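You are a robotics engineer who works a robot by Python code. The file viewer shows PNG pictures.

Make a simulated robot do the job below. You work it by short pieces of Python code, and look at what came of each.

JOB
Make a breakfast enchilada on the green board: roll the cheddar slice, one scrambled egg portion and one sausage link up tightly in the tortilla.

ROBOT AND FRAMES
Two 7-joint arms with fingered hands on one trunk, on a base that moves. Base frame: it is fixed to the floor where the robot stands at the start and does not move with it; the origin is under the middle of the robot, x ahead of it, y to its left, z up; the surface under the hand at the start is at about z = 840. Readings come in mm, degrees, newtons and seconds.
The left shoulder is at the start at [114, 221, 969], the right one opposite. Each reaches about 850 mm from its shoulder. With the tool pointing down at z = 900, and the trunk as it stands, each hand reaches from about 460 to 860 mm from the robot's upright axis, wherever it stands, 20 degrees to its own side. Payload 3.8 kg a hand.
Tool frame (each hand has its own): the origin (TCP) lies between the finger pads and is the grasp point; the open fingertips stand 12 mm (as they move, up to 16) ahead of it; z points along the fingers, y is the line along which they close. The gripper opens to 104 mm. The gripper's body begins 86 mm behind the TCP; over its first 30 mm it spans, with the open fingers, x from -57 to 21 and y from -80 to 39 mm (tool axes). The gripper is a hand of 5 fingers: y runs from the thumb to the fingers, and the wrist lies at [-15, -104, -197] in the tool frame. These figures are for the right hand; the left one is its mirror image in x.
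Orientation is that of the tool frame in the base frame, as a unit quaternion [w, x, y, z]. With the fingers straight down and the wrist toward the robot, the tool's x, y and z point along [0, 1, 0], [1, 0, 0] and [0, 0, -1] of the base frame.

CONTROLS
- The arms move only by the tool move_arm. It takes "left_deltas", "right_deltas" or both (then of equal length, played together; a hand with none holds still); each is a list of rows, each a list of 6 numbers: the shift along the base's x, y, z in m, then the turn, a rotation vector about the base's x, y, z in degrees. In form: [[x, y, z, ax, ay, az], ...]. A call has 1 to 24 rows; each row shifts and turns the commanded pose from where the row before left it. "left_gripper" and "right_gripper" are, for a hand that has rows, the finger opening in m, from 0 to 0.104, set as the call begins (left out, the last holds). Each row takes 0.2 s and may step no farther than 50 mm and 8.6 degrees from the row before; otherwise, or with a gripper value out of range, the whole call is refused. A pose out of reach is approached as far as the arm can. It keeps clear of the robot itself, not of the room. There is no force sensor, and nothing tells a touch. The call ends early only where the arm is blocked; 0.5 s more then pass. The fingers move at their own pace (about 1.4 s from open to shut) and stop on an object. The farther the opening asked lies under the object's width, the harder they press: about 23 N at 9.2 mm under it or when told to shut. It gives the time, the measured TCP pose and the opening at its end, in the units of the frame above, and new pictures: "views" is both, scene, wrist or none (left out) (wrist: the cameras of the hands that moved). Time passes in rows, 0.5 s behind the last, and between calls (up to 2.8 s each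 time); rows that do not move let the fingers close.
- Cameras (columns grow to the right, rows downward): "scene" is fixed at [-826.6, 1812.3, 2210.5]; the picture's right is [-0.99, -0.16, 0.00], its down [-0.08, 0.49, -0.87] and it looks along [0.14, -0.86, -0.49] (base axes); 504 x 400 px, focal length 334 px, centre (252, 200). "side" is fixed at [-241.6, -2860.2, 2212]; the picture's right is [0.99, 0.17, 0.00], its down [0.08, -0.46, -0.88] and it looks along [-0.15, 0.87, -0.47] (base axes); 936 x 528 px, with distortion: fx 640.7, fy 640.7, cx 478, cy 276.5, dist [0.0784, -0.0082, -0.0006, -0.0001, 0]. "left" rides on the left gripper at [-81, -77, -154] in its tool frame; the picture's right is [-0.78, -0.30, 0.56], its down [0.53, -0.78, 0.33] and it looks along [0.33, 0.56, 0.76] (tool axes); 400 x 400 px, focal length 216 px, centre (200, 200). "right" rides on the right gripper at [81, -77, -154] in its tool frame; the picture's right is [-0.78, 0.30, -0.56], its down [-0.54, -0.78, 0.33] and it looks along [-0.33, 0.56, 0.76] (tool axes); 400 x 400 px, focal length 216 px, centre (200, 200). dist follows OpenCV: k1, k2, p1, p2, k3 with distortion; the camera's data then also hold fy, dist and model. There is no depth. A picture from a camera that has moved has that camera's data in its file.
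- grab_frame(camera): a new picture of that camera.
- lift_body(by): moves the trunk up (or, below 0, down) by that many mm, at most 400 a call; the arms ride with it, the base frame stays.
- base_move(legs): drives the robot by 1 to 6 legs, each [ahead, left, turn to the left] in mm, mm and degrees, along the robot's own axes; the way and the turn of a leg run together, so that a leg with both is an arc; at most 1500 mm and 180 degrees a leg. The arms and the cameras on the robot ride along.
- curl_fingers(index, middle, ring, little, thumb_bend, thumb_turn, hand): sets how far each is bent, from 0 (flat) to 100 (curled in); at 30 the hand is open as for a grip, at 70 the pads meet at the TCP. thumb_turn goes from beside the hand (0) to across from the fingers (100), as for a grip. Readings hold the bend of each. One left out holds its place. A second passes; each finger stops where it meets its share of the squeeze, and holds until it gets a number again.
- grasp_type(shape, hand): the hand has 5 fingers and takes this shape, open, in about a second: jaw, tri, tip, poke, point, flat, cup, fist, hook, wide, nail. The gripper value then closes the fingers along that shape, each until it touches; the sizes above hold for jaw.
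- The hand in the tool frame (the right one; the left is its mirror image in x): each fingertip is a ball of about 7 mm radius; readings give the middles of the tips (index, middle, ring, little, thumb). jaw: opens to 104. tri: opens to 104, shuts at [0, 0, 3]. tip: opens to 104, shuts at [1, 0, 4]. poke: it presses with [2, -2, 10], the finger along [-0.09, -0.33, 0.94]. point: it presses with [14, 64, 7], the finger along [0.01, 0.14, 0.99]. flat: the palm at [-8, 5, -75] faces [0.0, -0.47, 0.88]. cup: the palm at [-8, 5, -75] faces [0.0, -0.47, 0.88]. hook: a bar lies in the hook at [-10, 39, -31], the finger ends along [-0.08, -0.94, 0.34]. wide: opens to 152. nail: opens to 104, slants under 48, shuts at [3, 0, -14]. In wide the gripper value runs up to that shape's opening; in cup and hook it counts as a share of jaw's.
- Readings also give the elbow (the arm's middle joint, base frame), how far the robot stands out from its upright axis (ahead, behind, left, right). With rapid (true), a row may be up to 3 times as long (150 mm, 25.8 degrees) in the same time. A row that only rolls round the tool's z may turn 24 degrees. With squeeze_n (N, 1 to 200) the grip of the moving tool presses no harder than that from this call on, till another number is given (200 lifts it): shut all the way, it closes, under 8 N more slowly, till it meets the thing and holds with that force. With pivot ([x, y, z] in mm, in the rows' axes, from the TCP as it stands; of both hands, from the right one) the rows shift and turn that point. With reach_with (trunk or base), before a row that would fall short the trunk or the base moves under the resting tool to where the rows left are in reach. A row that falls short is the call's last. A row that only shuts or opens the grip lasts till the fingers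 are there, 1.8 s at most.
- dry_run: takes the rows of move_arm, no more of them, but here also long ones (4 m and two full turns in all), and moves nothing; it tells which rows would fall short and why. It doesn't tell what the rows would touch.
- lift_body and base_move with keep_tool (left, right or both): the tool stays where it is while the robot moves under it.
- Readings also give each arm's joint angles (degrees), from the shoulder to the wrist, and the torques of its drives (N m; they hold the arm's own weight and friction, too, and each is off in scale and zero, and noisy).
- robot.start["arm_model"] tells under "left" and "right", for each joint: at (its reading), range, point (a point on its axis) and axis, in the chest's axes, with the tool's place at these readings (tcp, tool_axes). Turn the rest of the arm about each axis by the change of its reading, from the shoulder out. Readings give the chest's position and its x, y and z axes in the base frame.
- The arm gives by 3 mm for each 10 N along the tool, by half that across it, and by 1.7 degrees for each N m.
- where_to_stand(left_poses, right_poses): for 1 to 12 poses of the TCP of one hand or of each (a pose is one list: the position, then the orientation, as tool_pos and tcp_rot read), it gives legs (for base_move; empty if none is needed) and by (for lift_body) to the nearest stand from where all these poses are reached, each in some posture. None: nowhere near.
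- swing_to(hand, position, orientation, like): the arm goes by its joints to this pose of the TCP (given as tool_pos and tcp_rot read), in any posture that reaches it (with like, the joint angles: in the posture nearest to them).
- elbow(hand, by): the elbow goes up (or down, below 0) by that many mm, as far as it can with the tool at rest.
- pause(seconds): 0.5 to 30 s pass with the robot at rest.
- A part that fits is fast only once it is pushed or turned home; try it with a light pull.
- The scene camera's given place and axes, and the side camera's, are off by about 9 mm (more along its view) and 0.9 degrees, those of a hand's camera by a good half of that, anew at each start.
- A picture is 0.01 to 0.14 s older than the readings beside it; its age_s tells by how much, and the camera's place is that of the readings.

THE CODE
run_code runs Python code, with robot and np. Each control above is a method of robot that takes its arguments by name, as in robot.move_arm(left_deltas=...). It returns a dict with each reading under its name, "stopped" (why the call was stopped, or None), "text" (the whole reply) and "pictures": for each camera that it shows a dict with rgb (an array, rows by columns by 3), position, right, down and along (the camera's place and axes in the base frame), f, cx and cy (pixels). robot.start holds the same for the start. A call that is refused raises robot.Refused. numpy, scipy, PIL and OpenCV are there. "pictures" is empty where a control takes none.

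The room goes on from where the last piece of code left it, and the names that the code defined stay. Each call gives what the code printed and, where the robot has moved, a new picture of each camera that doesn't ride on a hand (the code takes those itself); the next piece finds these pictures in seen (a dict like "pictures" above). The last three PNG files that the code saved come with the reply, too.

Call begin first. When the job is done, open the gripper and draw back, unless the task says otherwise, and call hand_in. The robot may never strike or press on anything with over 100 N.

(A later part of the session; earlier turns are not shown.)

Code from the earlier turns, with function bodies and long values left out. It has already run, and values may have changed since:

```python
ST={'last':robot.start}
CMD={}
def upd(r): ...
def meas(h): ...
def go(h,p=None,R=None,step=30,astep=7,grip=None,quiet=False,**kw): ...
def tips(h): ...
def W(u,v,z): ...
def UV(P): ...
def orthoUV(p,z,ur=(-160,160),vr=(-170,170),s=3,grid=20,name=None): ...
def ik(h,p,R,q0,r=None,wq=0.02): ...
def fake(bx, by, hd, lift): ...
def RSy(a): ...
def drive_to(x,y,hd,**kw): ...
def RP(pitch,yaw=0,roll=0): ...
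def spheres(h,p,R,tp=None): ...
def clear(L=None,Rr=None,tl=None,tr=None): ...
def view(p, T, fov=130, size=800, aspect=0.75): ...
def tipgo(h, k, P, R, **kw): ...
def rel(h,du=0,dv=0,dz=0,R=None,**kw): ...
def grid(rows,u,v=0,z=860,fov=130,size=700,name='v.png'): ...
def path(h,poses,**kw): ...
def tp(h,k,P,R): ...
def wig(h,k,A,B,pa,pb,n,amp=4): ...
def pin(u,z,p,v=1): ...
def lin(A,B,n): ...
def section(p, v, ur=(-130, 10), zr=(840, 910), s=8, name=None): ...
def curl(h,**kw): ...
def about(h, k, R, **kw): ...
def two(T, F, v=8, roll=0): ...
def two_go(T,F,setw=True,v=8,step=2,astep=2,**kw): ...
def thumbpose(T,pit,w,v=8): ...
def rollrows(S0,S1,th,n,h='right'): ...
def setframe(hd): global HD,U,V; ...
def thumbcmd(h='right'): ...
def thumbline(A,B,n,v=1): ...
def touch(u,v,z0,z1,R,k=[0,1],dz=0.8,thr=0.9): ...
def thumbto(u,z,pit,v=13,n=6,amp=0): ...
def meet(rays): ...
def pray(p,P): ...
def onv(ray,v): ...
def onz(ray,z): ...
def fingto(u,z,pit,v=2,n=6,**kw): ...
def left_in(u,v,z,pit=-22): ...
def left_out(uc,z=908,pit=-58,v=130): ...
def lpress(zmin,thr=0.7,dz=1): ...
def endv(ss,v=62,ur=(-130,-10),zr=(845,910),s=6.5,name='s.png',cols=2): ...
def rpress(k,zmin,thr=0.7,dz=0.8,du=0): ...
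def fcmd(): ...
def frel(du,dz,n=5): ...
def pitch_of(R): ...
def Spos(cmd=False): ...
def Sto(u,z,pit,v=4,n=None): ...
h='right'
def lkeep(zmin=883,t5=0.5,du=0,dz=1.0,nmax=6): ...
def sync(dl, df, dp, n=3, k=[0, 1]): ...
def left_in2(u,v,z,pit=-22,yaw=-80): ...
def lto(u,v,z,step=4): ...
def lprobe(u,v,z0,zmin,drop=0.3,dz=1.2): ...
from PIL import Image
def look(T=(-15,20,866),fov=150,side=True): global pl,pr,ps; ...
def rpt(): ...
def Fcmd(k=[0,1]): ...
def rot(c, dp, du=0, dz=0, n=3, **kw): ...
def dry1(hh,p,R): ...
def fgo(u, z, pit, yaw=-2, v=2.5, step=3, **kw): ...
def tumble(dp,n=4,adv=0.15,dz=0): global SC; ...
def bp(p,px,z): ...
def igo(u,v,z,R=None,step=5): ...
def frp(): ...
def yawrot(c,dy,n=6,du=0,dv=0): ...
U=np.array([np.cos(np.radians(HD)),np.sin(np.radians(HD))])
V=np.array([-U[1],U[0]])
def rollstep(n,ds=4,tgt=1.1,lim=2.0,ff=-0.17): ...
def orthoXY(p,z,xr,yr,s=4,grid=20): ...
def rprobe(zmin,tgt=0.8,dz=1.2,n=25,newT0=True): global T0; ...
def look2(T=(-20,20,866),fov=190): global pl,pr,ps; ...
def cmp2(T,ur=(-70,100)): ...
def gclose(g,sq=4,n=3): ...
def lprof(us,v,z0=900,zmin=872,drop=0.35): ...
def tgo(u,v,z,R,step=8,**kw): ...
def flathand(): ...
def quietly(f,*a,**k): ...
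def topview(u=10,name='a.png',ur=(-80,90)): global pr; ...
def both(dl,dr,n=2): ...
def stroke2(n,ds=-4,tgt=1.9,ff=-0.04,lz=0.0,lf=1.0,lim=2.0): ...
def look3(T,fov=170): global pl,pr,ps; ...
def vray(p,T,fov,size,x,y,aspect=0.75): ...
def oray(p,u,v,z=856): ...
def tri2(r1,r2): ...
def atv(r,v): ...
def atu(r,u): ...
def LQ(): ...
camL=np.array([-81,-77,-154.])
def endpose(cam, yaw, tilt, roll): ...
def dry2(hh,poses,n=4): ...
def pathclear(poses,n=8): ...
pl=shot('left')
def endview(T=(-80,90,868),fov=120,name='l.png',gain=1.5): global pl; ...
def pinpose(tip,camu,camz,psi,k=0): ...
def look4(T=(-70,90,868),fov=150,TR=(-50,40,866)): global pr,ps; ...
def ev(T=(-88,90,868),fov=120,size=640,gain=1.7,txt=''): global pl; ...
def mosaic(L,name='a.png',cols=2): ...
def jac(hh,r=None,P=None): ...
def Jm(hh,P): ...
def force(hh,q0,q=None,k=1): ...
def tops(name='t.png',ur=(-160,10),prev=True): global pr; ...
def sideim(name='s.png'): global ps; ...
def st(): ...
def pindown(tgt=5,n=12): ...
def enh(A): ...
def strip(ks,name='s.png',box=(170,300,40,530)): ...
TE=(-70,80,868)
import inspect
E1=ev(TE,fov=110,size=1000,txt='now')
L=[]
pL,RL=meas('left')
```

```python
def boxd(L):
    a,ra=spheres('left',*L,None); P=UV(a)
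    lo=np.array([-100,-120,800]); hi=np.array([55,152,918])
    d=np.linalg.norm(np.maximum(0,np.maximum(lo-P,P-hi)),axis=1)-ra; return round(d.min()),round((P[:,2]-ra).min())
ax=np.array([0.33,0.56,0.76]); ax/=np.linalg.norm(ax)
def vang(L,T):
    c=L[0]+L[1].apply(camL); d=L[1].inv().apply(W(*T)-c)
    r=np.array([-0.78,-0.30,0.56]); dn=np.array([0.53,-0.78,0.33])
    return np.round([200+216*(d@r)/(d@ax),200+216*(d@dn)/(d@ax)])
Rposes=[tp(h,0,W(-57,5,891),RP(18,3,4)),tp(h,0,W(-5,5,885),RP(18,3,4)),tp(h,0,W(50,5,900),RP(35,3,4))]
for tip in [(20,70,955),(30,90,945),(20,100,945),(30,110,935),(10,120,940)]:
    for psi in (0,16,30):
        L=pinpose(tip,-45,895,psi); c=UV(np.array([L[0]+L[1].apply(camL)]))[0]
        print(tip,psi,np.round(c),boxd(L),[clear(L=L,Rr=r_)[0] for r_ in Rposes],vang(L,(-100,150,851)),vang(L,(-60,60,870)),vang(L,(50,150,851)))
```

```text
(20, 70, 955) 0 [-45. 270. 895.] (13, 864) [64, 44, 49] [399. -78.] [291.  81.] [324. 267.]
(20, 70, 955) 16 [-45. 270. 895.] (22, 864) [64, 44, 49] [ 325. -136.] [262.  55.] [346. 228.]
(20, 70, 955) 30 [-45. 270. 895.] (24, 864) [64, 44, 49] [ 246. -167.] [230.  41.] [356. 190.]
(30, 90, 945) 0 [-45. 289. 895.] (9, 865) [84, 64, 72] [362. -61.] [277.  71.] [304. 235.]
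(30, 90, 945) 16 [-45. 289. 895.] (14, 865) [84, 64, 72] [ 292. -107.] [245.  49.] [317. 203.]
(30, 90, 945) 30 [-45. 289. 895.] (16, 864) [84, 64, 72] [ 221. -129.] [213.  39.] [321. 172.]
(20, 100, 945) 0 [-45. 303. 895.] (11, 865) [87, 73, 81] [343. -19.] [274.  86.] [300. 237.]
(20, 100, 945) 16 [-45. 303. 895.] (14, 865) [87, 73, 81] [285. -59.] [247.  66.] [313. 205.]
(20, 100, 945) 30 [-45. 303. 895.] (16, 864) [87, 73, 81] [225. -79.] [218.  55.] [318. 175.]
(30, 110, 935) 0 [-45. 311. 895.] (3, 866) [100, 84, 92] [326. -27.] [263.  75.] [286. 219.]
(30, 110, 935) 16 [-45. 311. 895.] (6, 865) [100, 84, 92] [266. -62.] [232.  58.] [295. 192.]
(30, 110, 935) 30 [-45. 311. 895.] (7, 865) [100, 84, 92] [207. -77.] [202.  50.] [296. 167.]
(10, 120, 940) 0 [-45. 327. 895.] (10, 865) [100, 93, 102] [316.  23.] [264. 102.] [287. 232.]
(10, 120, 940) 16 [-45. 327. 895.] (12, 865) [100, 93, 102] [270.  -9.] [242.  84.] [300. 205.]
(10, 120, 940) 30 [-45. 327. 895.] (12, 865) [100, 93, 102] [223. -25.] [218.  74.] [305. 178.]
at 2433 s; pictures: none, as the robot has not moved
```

```python
for tip,cu in [((-10,110,955),-35),((0,120,950),-35),((-10,130,950),-30),((-20,140,950),-30)]:
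    for psi in (-10,0,16):
        L=pinpose(tip,cu,905,psi); c=UV(np.array([L[0]+L[1].apply(camL)]))[0]
        print(tip,psi,np.round(c),boxd(L),[clear(L=L,Rr=r_)[0] for r_ in Rposes],vang(L,(-100,150,851)),vang(L,(-60,60,870)),vang(L,(50,150,851)))
L=pinpose((-10,120,952),-32,905,0)
L1=(CMD['left'][0]+np.r_[10*U+10*V,40],CMD['left'][1])
print(dry2('left',[L1,L]),pathclear([L1,L]))
print(dry2(h,Rposes))
```

```text
(-10, 110, 955) -10 [-35. 321. 905.] (19, 875) [86, 85, 91] [352.  78.] [284. 144.] [292. 279.]
(-10, 110, 955) 0 [-35. 321. 905.] (21, 875) [86, 85, 91] [334.  49.] [278. 128.] [309. 261.]
(-10, 110, 955) 16 [-35. 321. 905.] (24, 875) [86, 85, 91] [296.  11.] [262. 106.] [330. 226.]
(0, 120, 950) -10 [-35. 331. 905.] (17, 876) [98, 94, 100] [344.  68.] [280. 133.] [286. 260.]
(0, 120, 950) 0 [-35. 331. 905.] (19, 875) [98, 94, 100] [325.  41.] [272. 118.] [300. 243.]
(0, 120, 950) 16 [-35. 331. 905.] (22, 875) [98, 94, 100] [284.   6.] [253.  97.] [315. 212.]
(-10, 130, 950) -10 [-30. 343. 905.] (22, 876) [106, 106, 111] [331.  88.] [275. 146.] [282. 265.]
(-10, 130, 950) 0 [-30. 343. 905.] (22, 875) [106, 106, 111] [315.  64.] [269. 132.] [297. 249.]
(-10, 130, 950) 16 [-30. 343. 905.] (22, 875) [106, 106, 111] [281.  32.] [255. 112.] [314. 218.]
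(-20, 140, 950) -10 [-30. 354. 905.] (22, 876) [114, 116, 123] [321. 106.] [271. 158.] [279. 271.]
(-20, 140, 950) 0 [-30. 354. 905.] (22, 875) [114, 116, 123] [308.  84.] [267. 144.] [294. 255.]
(-20, 140, 950) 16 [-30. 354. 905.] (22, 875) [114, 116, 123] [280.  53.] [256. 124.] [313. 225.]
every row is in reach left fingertips at the last pose, as now bent (base frame): [[531.0, -159.0, 953.0], [589.0, -87.0, 967.0], [598.0, -85.0, 981.0], [604.0, -84.0, 992.0], [549.0, -122.0, 948.0]] [(2, 846), (4, 875)]
every row is in reach right fingertips at the last pose, as now bent (base frame): [[551.0, -288.0, 899.0], [547.0, -304.0, 897.0], [543.0, -320.0, 901.0], [552.0, -338.0, 905.0], [496.0, -280.0, 938.0]]
at 2433 s; pictures: scene, side
```

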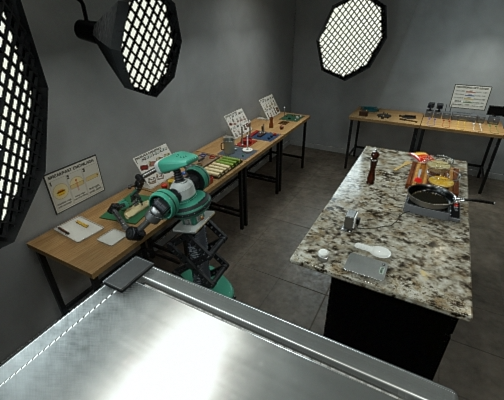

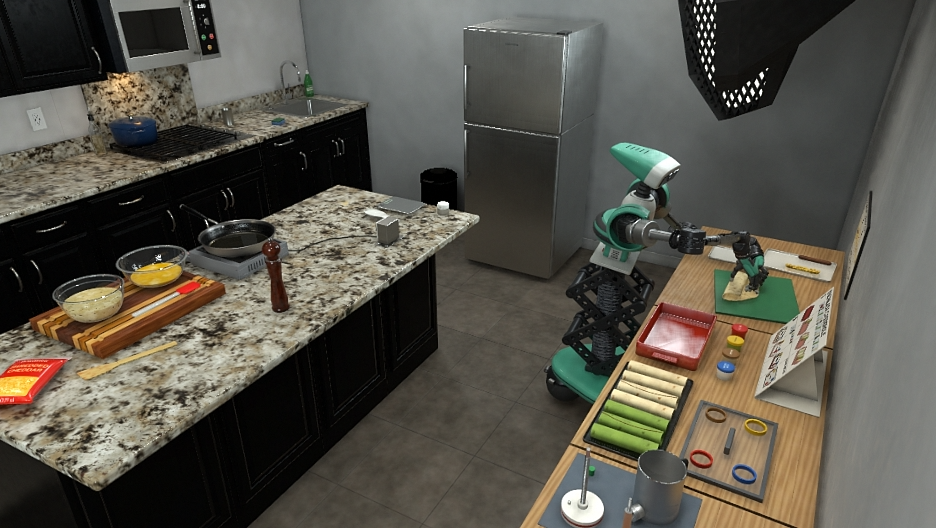

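```python
rel(h,du=-3,dv=-3,dz=22,step=6,quiet=True); rel(h,du=-27,dv=0,dz=3,step=8,quiet=True); print(st(),clear())
rel('left',dz=6,step=2,quiet=True); rel('left',du=8,dv=10,dz=36,step=8,quiet=True)
LV=pinpose((-10,120,952),-32,905,0)
print(pathclear([LV]))
go('left',*LV,step=12,astep=4,quiet=True); upd(robot.pause(seconds=0.5))
print(st(),clear())
TE2=(-30,80,880)
E=ev(TE2,fov=200,size=1000,txt='view'); Image.fromarray(E).save('a.png'); tops(ur=(-130,60),prev=False)
Image.fromarray(pl['rgb']).resize((800,800),Image.LANCZOS).save('b.png')
```

```text
R [-52.3   1.1 901.8] th [-115.2   -8.1  923.3] F [ 0.2 -0.  -1. ] b [49.0, 49.0, 50.0] 50.0 | L [ 20.    8.7 858.4] F [ 0.4 -0.1 -4.5] (33, 4, 0, 846, 890)
[(22, 875)]
R [-5.090e+01  5.000e-01  9.025e+02] th [-113.8   -8.7  924. ] F [ 0.9  0.5 -2. ] b [49.0, 49.0, 50.0] 50.0 | L [ -6.6 117.8 954.6] F [-2.3  0.1  0.5] (97, 0, 4, 875, 890)
at 2440 s; pictures: scene, side, a.png, t.png, b.png
```

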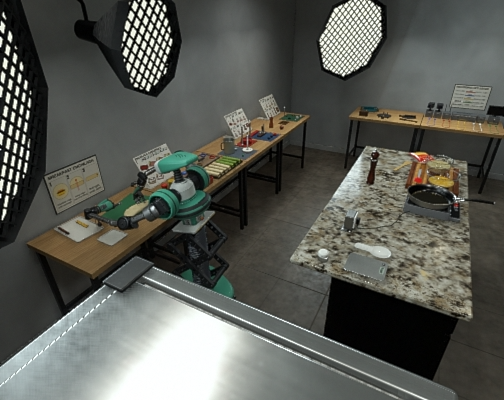

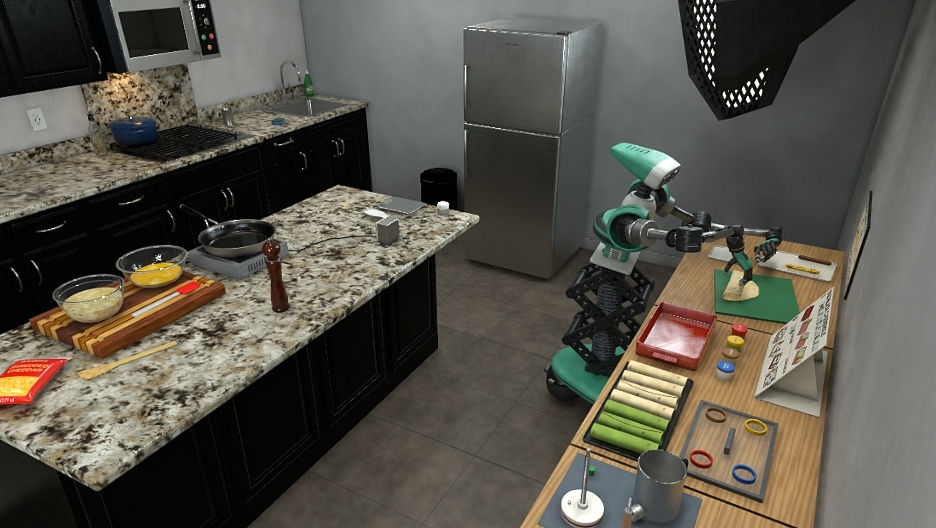

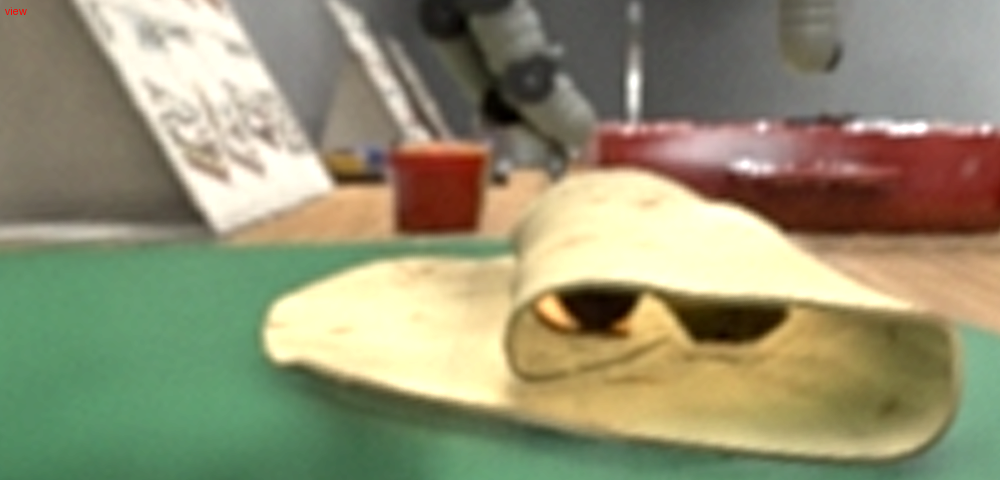

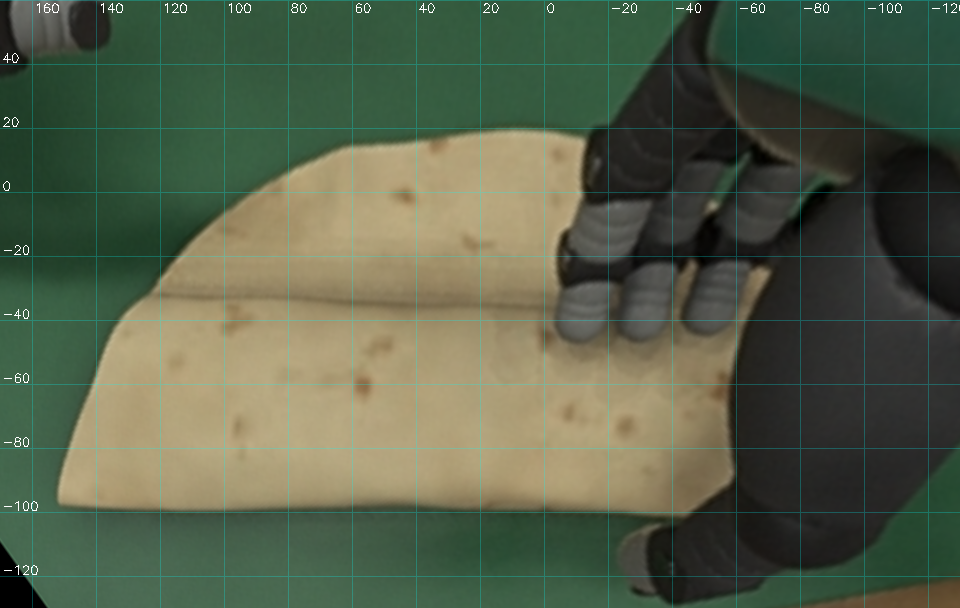

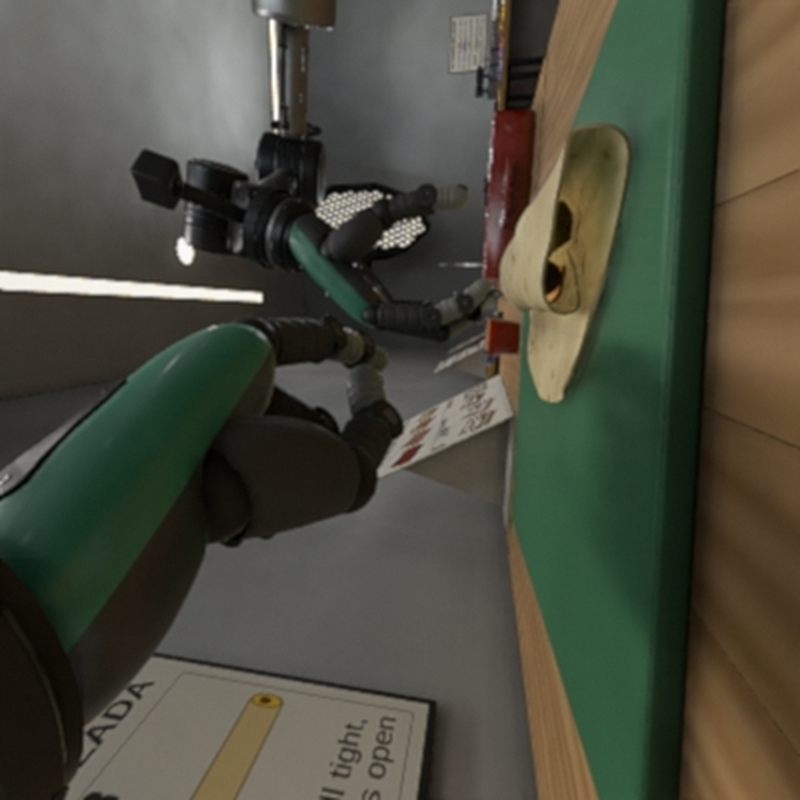

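```python
R10=RP(10,2,3)
igo(-58,20,903,R10); igo(-58,20,899,R10); print(np.round(UV(tips(h)),1))
rel(h,dz=-1.5,step=2,quiet=True); Q0=np.array(ST['last']['right_joint torques']); print(st())
for i in range(10):
    rel(h,dz=-1.5,step=2,quiet=True); print(st())
    if force(h,Q0)[2]<-3 or UV(tips(h))[0,2]<884: break
def ev2(txt='',size=640): return ev((-25,80,885),fov=200,size=size,gain=1.3,txt=txt)
Image.fromarray(ev2('touch',1000)).save('a.png'); tops(ur=(-130,60),prev=False)
```

```text
[[ -58.6   20.1  898.9]
 [ -55.9    4.1  897.3]
 [ -57.5  -12.6  901.7]
 [ -45.7  -27.9  911.3]
 [-124.    12.1  911.5]]
R [-59.2  19.8 896.8] th [-124.6   11.9  909.4] F [0. 0. 0.] b [49.0, 49.0, 50.0] 50.0 | L [ -6.2 117.8 954.9] F [-2.4  0.4  0.7]
R [-59.3  21.2 896.9] th [-124.7   13.3  909.4] F [ 1.4  0.5 -1.9] b [49.0, 49.0, 50.0] 50.0 | L [ -6.2 117.8 954.8] F [-2.4  0.3  0.8]
R [-59.8  20.1 894.9] th [-125.2   12.3  907.4] F [ 0.8  0.3 -1. ] b [49.0, 49.0, 50.0] 50.0 | L [ -6.3 117.7 954.9] F [-2.4  0.3  0.9]
R [-59.5  20.3 893.7] th [-124.9   12.5  906.2] F [ 1.   0.5 -1.3] b [49.0, 49.0, 50.0] 50.0 | L [ -6.2 117.8 954.9] F [-2.4  0.2  0.7]
R [-57.7  20.7 891. ] th [-123.2   12.8  903.5] F [ 1.3  0.4 -1.8] b [49.0, 49.0, 50.0] 50.0 | L [ -6.3 117.7 954.9] F [-2.4  0.5  0.8]
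R [-59.2  21.2 890.5] th [-124.6   13.3  903. ] F [ 1.1  0.4 -2.1] b [49.0, 49.0, 50.0] 50.0 | L [ -6.3 117.7 954.9] F [-2.4  0.1  0.7]
R [-58.9  19.7 889.9] th [-124.4   11.6  902.3] F [ 1.3 -0.3 -4. ] b [50.0, 50.0, 50.0] 50.0 | L [ -6.5 117.9 955. ] F [-2.4  0.4  0.8]
at 2447 s; pictures: scene, side, a.png, t.png
```

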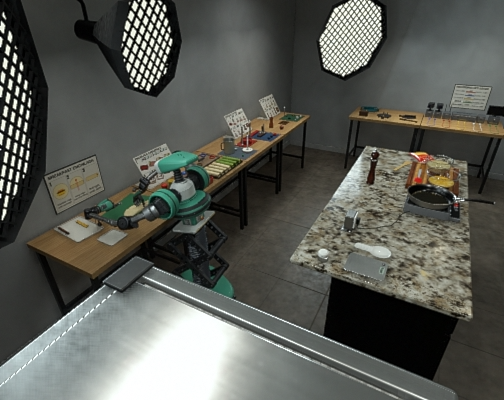

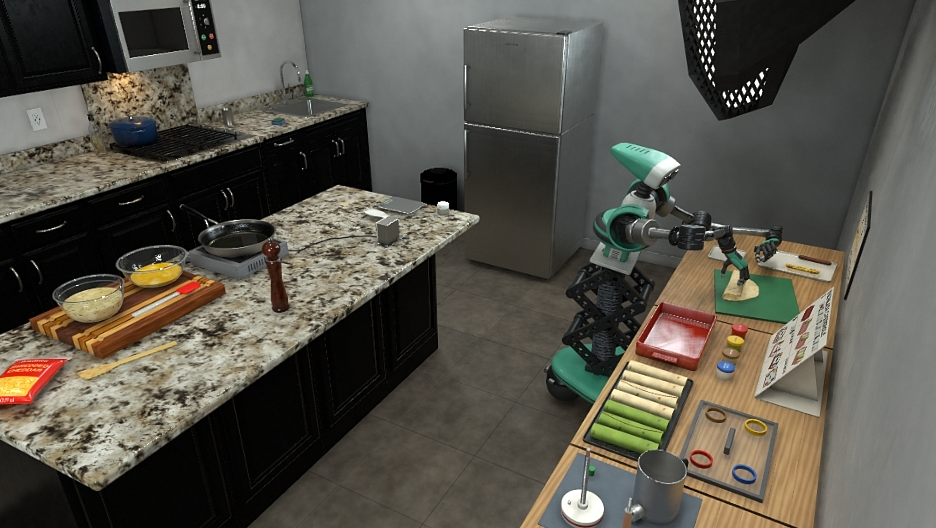

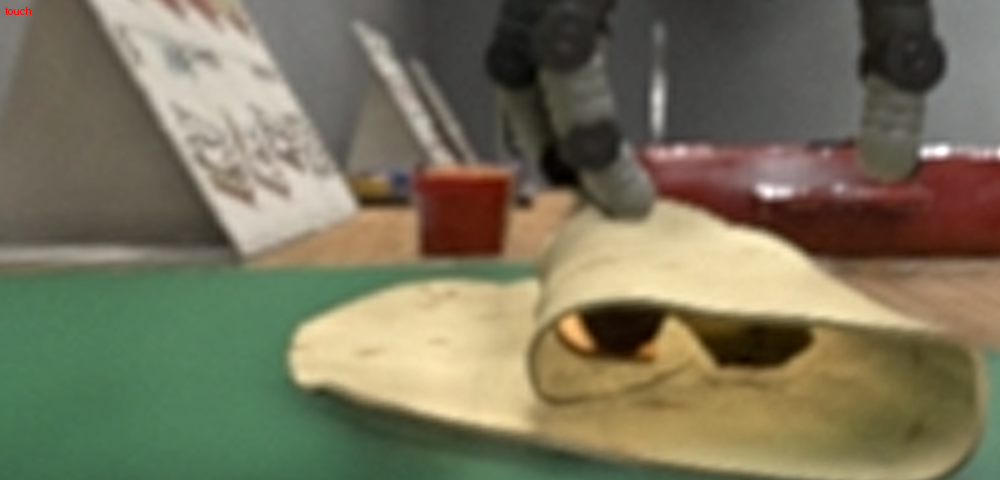

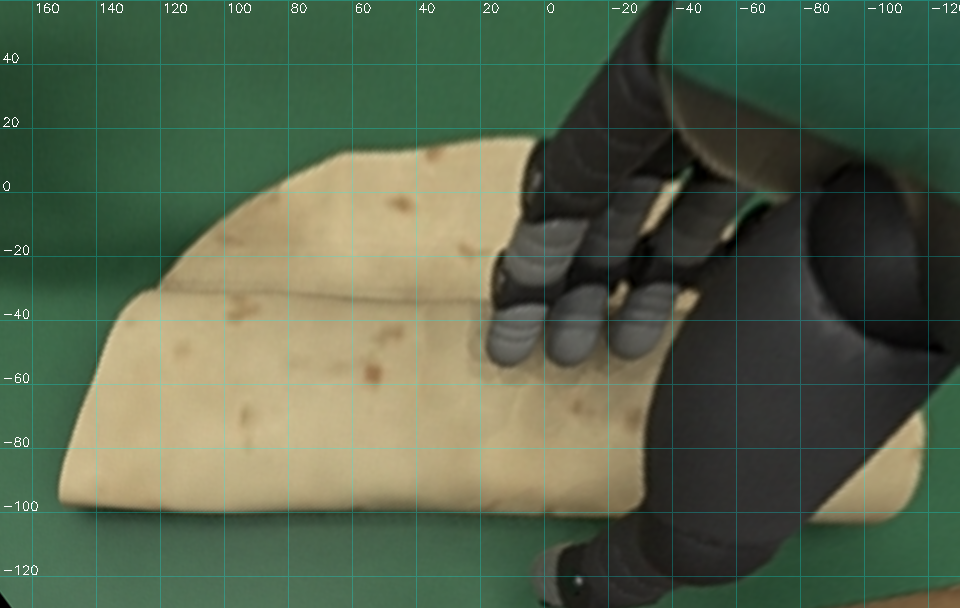

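```python
def fstep(du,tgt=5,ff=0,dv=0):
    F=force(h,Q0); dz=float(np.clip((-F[2]-tgt)*0.25,-1.0,1.0))+ff
    rel(h,du=du,dv=dv,dz=dz,step=2,quiet=True); print(st().split('|')[0])
L=[]
for i in range(4):
    fstep(4)
    if i%2==1: L.append(ev2(f'f{i}'))
mosaic(L); tops(ur=(-130,60),prev=False)
```

```text
R [-54.8  20.  890.2] th [-120.6   11.6  902. ] F [ 1.9 -0.7 -4.8] b [50.0, 50.0, 50.0] 50.0 
R [-50.4  20.8 890.8] th [-116.1   12.6  902.5] F [ 1.2  0.3 -3.4] b [50.0, 50.0, 50.0] 50.0 
R [-47.   21.3 891.2] th [-112.7   13.1  902.9] F [ 1.2  1.2 -4.5] b [50.0, 51.0, 50.0] 50.0 
R [-41.7  21.7 890.2] th [-108.8   12.9  902.6] F [ 1.3  0.7 -3.2] b [50.0, 50.0, 50.0] 50.0
at 2450 s; pictures: scene, side, a.png, t.png
```

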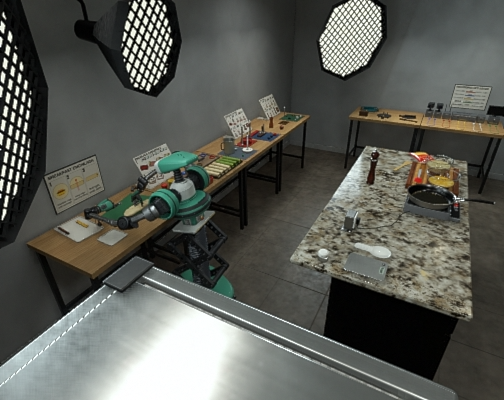

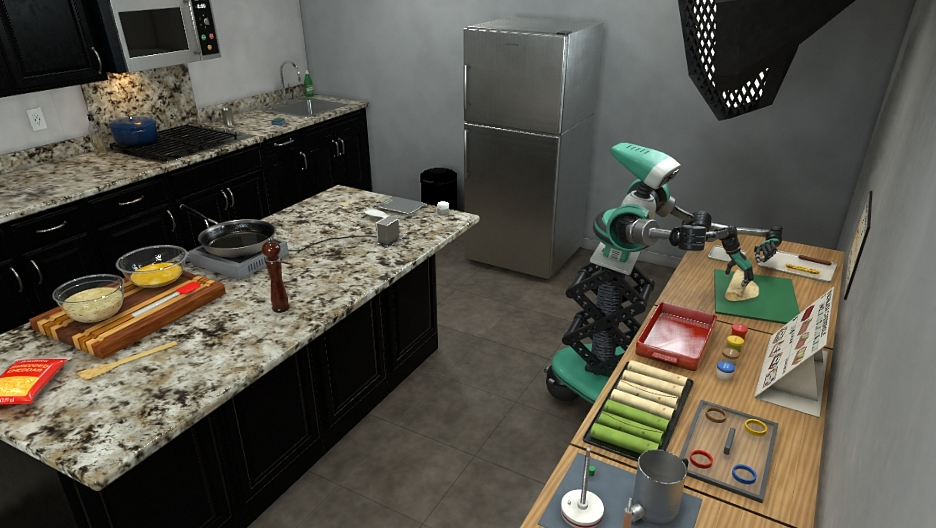

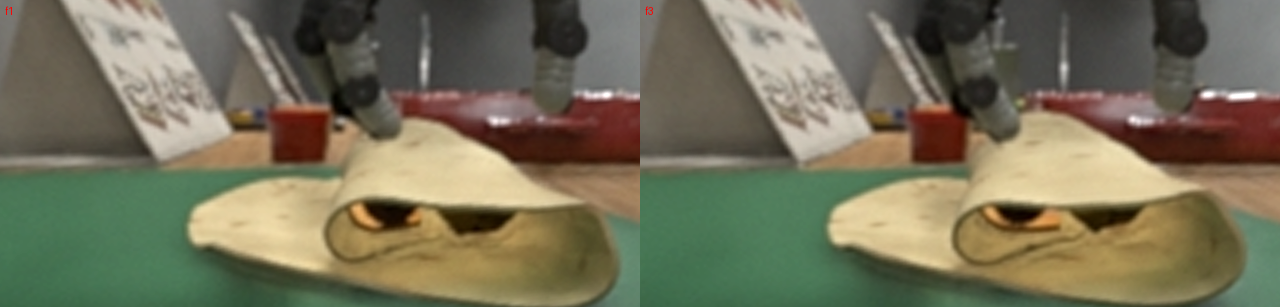

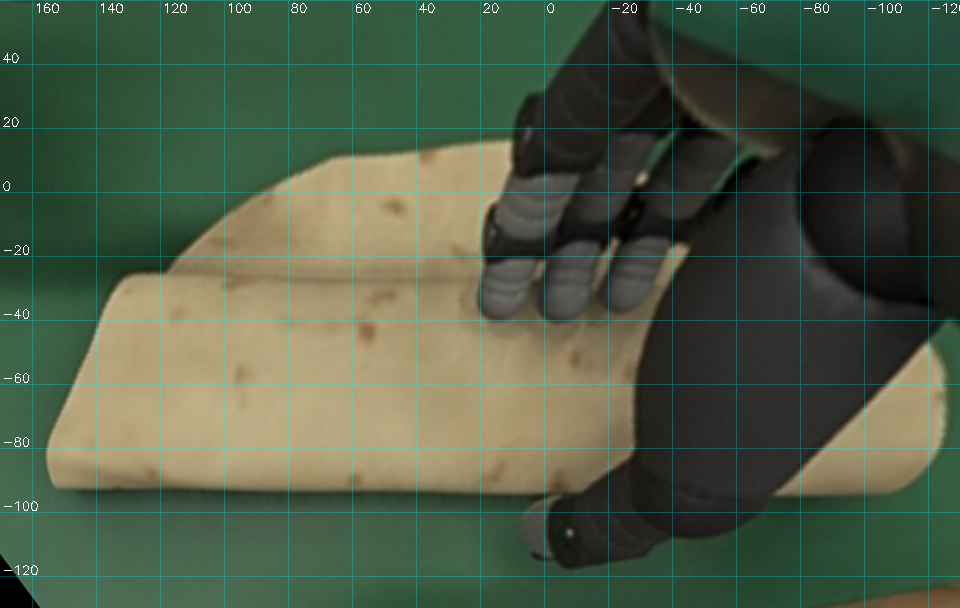

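```python
L=[]
for i in range(4):
    fstep(3.5,ff=-0.4)
    if i%2==1: L.append(ev((-45,80,880),fov=150,size=640,gain=1.4,txt=f'f{i}'))
mosaic(L); tops(ur=(-130,60),prev=False)
```

```text
R [-37.7  22.2 888.3] th [-104.7   13.4  900.6] F [ 1.4  0.7 -4.1] b [50.0, 50.0, 50.0] 50.0 
R [-33.8  21.6 887.8] th [-100.8   12.6  900.2] F [ 1.6  0.6 -4.2] b [50.0, 50.0, 50.0] 50.0 
R [-30.6  20.9 887.7] th [-97.7  12.1 900.1] F [-0.2  0.  -1.3] b [49.0, 50.0, 50.0] 50.0 
R [-27.1  21.5 887.2] th [-94.2  12.7 899.6] F [-0.1  0.9 -2. ] b [49.0, 50.0, 50.0] 50.0
at 2454 s; pictures: scene, side, a.png, t.png
```

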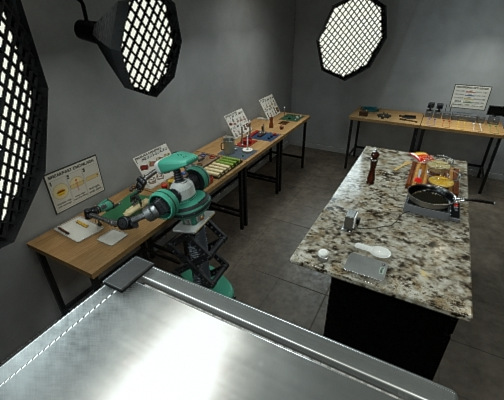

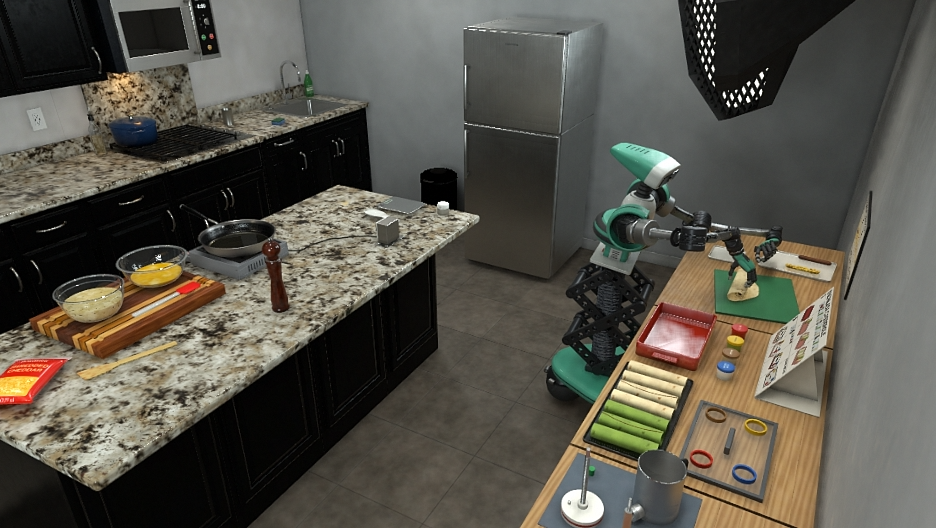

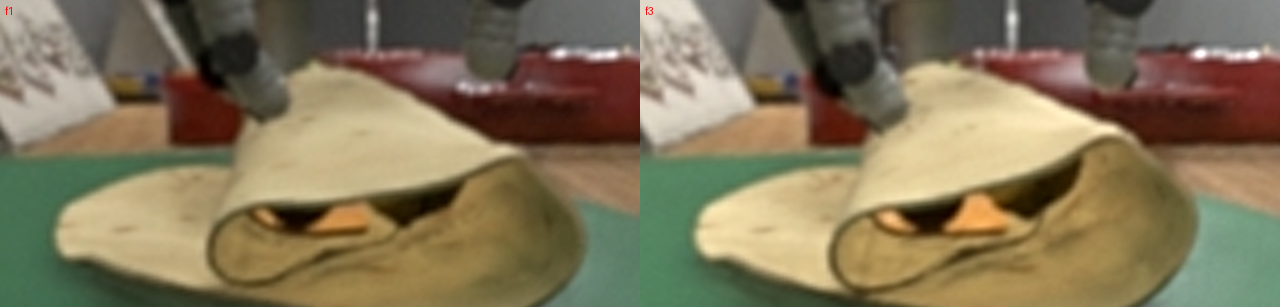

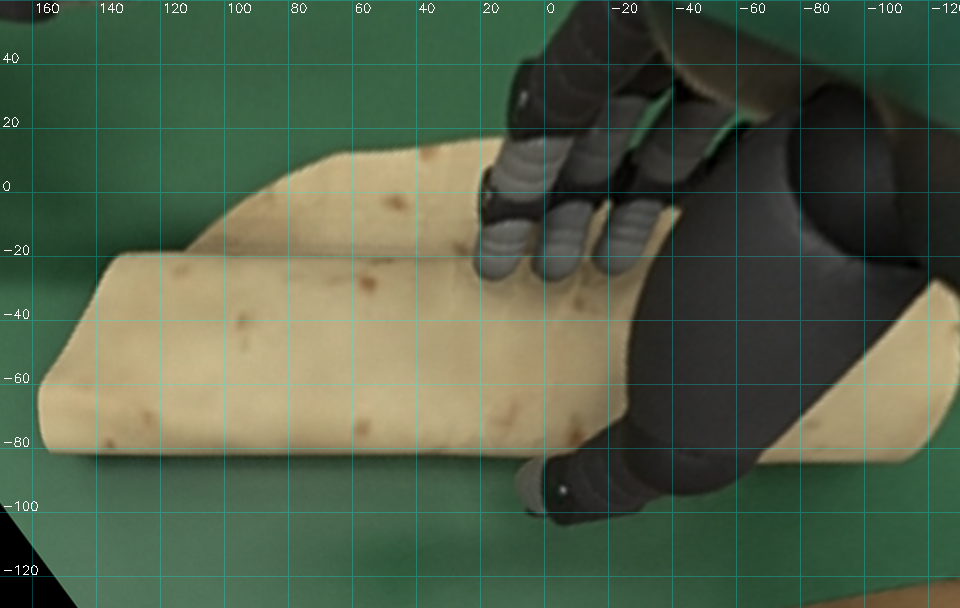

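```python
def ev3(txt='',size=640,u=-35): return ev((u,80,882),fov=170,size=size,gain=1.4,txt=txt)
L=[]
rel(h,dz=-1.0,step=2,quiet=True)
curl(h,thumb_bend=45); print(st().split('|')[0])
for i in range(3):
    P=UV(tips(h))[[0,1]].mean(0)
    rot((P[0],P[2]),-8,du=0.5,dz=0,n=4)
    L.append(ev3(f'r{i}'))
print(np.round(UV(tips(h)),1))
mosaic(L); tops(ur=(-130,60),prev=False)
```

```text
R [-27.4  22.4 885. ] th [-100.    11.7  898. ] F [ 0.2  0.3 -2.8] b [49.0, 49.0, 50.0] 45.0 
R [[-26.9, 22.0, 885.6], [-26.9, 3.3, 884.9], [-100.7, 11.0, 888.3]] 1.9 12.31 [-0.49, -0.31, -0.18, 0.01] 49.0 49.0 45.0 | L [ -6.8 118.6 952.8] 1.23
R [[-27.7, 23.1, 884.3], [-26.3, 4.9, 883.5], [-101.1, 12.1, 877.1]] -5.9 12.47 [-0.79, -0.43, -0.08, -0.1] 49.0 49.0 45.0 | L [ -6.8 118.6 952.9] 1.2
R [[-26.2, 22.3, 883.5], [-24.7, 4.2, 882.8], [-99.0, 10.7, 865.8]] -13.8 13.27 [-0.61, -0.91, -0.31, 0.02] 49.0 49.0 45.0 | L [ -6.6 118.8 952.8] 1.22
[[-26.2  22.3 883.5]
 [-24.7   4.2 882.8]
 [-27.6 -11.2 885.8]
 [-20.7 -26.5 899.4]
 [-99.   10.7 865.8]]
at 2464 s; pictures: scene, side, a.png, t.png
```

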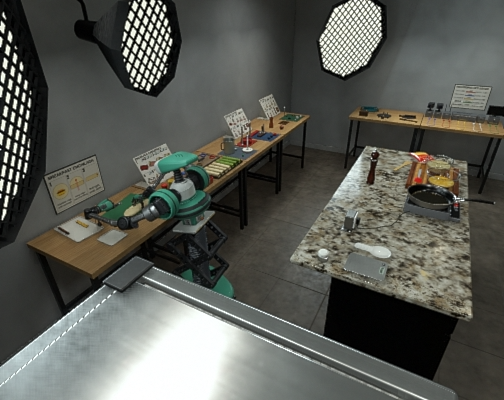

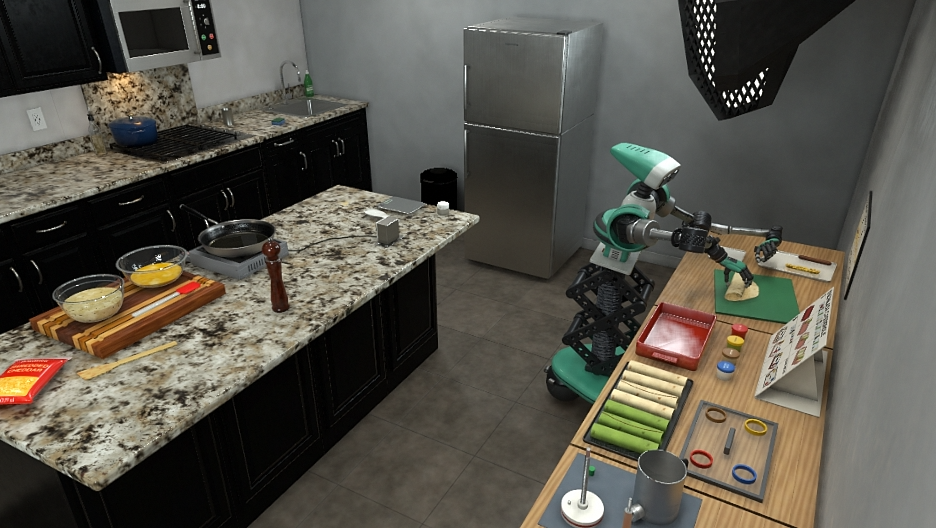

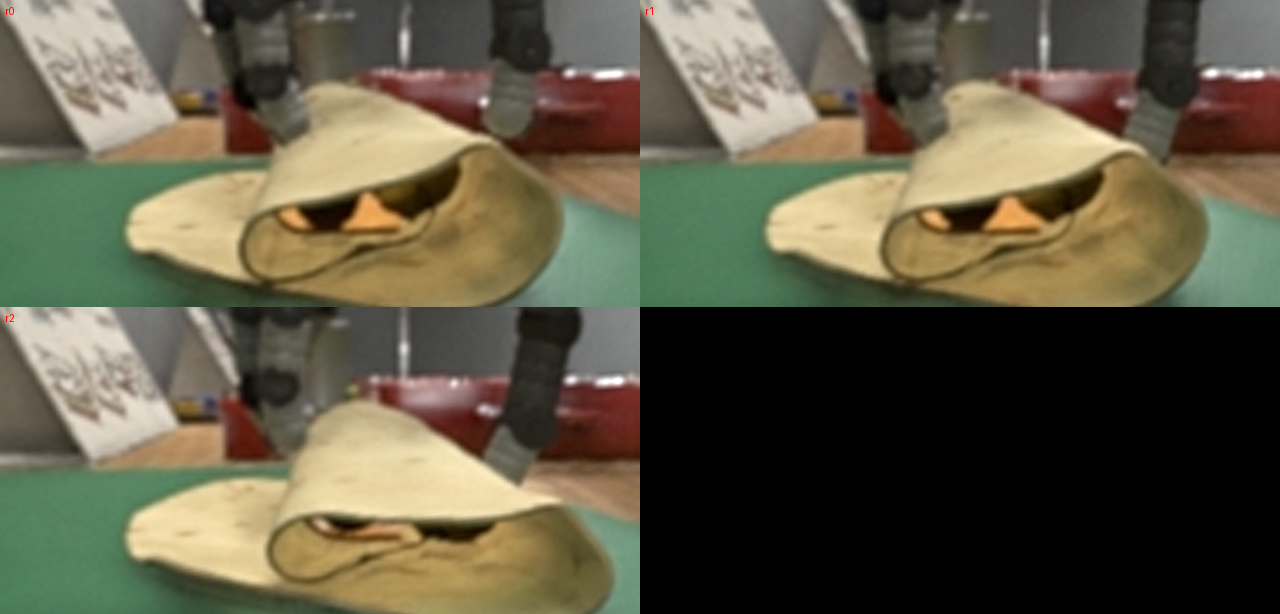

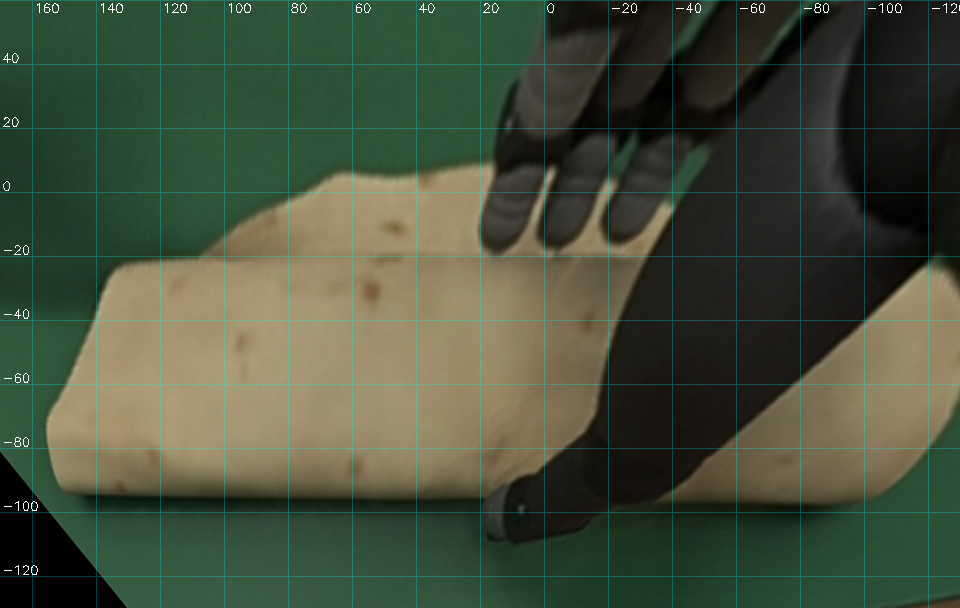

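```python
P=UV(tips(h))[4]
rot((P[0],P[2]),-12,du=0,dz=0,n=4)
curl(h,index=56,middle=56,ring=57); print(np.round(UV(tips(h)),1))
# close thumb while shifting the hand back so the thumb tip stays put
for tb in (48,51,54):
    rel(h,du=-3.5,dz=-1.5,step=3,quiet=True); curl(h,thumb_bend=tb); print(np.round(UV(tips(h))[[0,1,2,4]],1).tolist())
Image.fromarray(ev3('regrip',1000)).save('a.png'); tops(ur=(-130,60),prev=False)
```

```text
R [[-32.2, 22.0, 898.8], [-30.6, 3.9, 898.5], [-99.8, 10.4, 866.5]] -25.8 12.66 [-0.5, -0.99, -0.66, -0.01] 49.0 49.0 45.0 | L [ -6.6 118.6 952.7] 1.22
[[ -39.8   21.1  895.3]
 [ -39.8    4.7  894. ]
 [ -40.   -11.7  897.7]
 [ -30.1  -26.9  915.1]
 [-100.    10.4  866.3]]
[[-42.0, 20.5, 893.7], [-42.0, 4.1, 892.4], [-42.2, -12.3, 896.1], [-99.1, 11.6, 867.4]]
[[-45.9, 21.1, 891.8], [-45.2, 3.7, 890.6], [-46.1, -11.7, 894.1], [-99.2, 12.2, 866.0]]
[[-48.8, 20.4, 892.0], [-48.1, 3.0, 890.8], [-49.0, -12.5, 894.3], [-100.6, 12.9, 867.9]]
at 2471 s; pictures: scene, side, a.png, t.png
```

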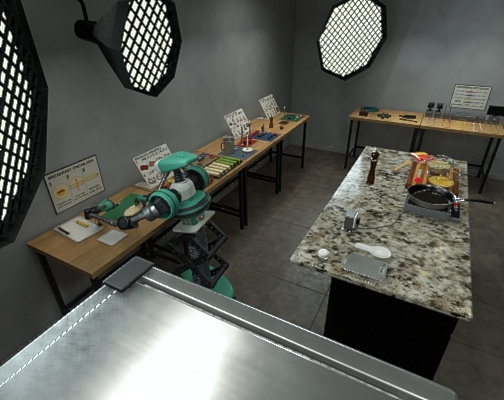

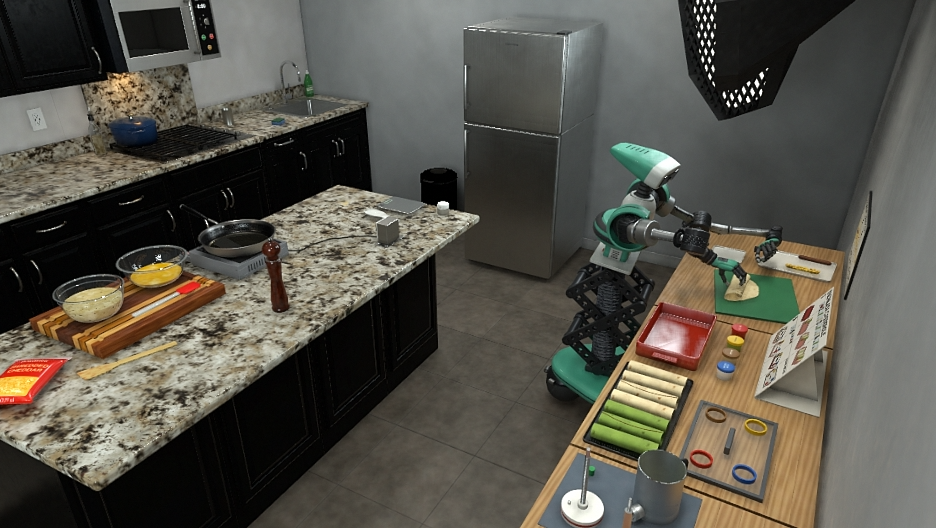

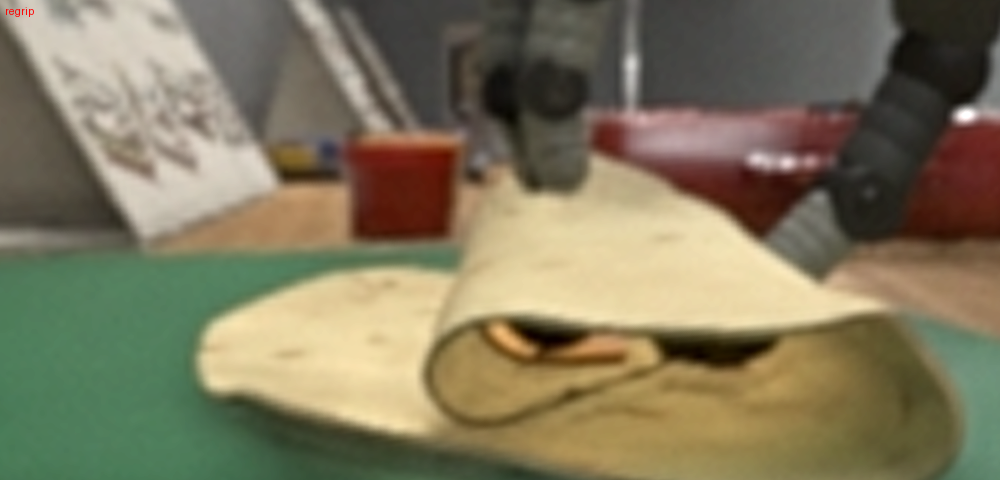

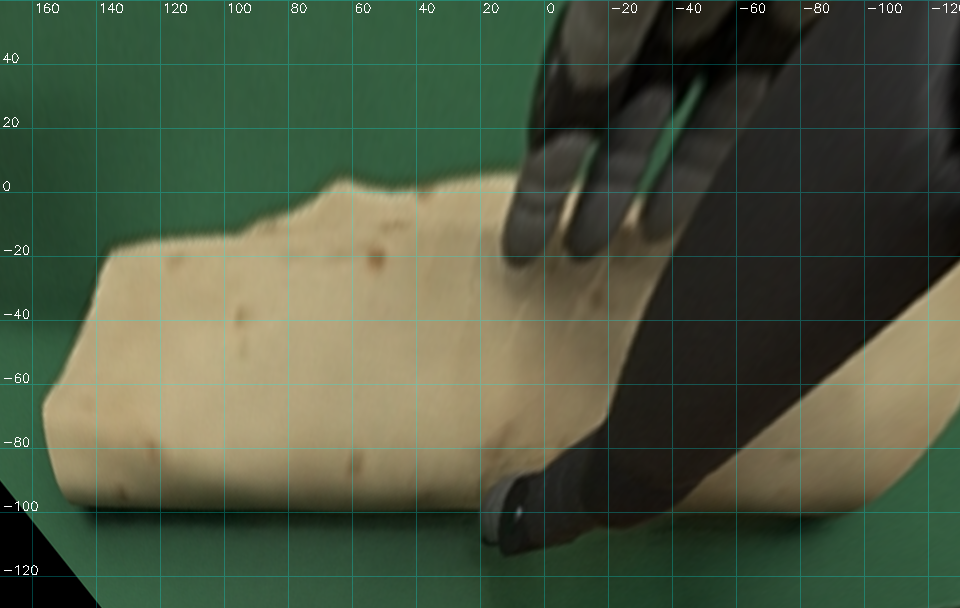

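```python
rel(h,dz=-1,step=2,quiet=True); Q0=np.array(ST['last']['right_joint torques'])
for i in range(4):
    rel(h,dz=-1.2,step=2,quiet=True); print(st().split('|')[0])
    if force(h,Q0)[2]<-2.2: break
curl(h,thumb_bend=56); print(st().split('|')[0])
cu=-46.
L=[ev3('0')]
for i in range(3):
    rot((cu,868.5),10,du=2.7,n=4); cu+=2.7
    L.append(ev3(f'{10*(i+1)}'))
mosaic(L); tops(ur=(-130,60),prev=False)
```

```text
R [-48.3  20.2 891.3] th [-98.5  12.1 866.8] F [ 0.9  0.  -1.1] b [56.0, 55.0, 56.0] 53.0 
R [-50.1  19.6 889.9] th [-99.8  11.3 866.3] F [ 0.8 -0.2 -3.4] b [56.0, 54.0, 56.0] 53.0 
R [-50.5  19.6 890. ] th [-99.5  11.3 867.3] F [ 1.8 -0.1 -2.9] b [56.0, 54.0, 56.0] 54.0 
R [[-43.0, 21.3, 889.4], [-40.7, 3.7, 889.1], [-95.2, 13.0, 875.2]] -16.4 10.04 [0.12, 0.49, 0.13, -0.04] 56.0 54.0 55.0 | L [ -8.7 118.8 953.5] 1.36
R [[-36.1, 20.8, 888.5], [-33.9, 3.2, 887.6], [-91.0, 12.7, 882.9]] -6.1 11.1 [-0.62, -0.01, 0.14, -0.09] 56.0 54.0 55.0 | L [ -7.3 117.7 954. ] 1.22
R [[-31.0, 21.5, 887.7], [-28.7, 4.5, 886.2], [-84.7, 13.9, 891.6]] 3.8 12.32 [-0.08, 0.18, 0.06, -0.06] 56.0 55.0 55.0 | L [ -7.6 117.6 953.9] 1.25
at 2478 s; pictures: scene, side, a.png, t.png
```

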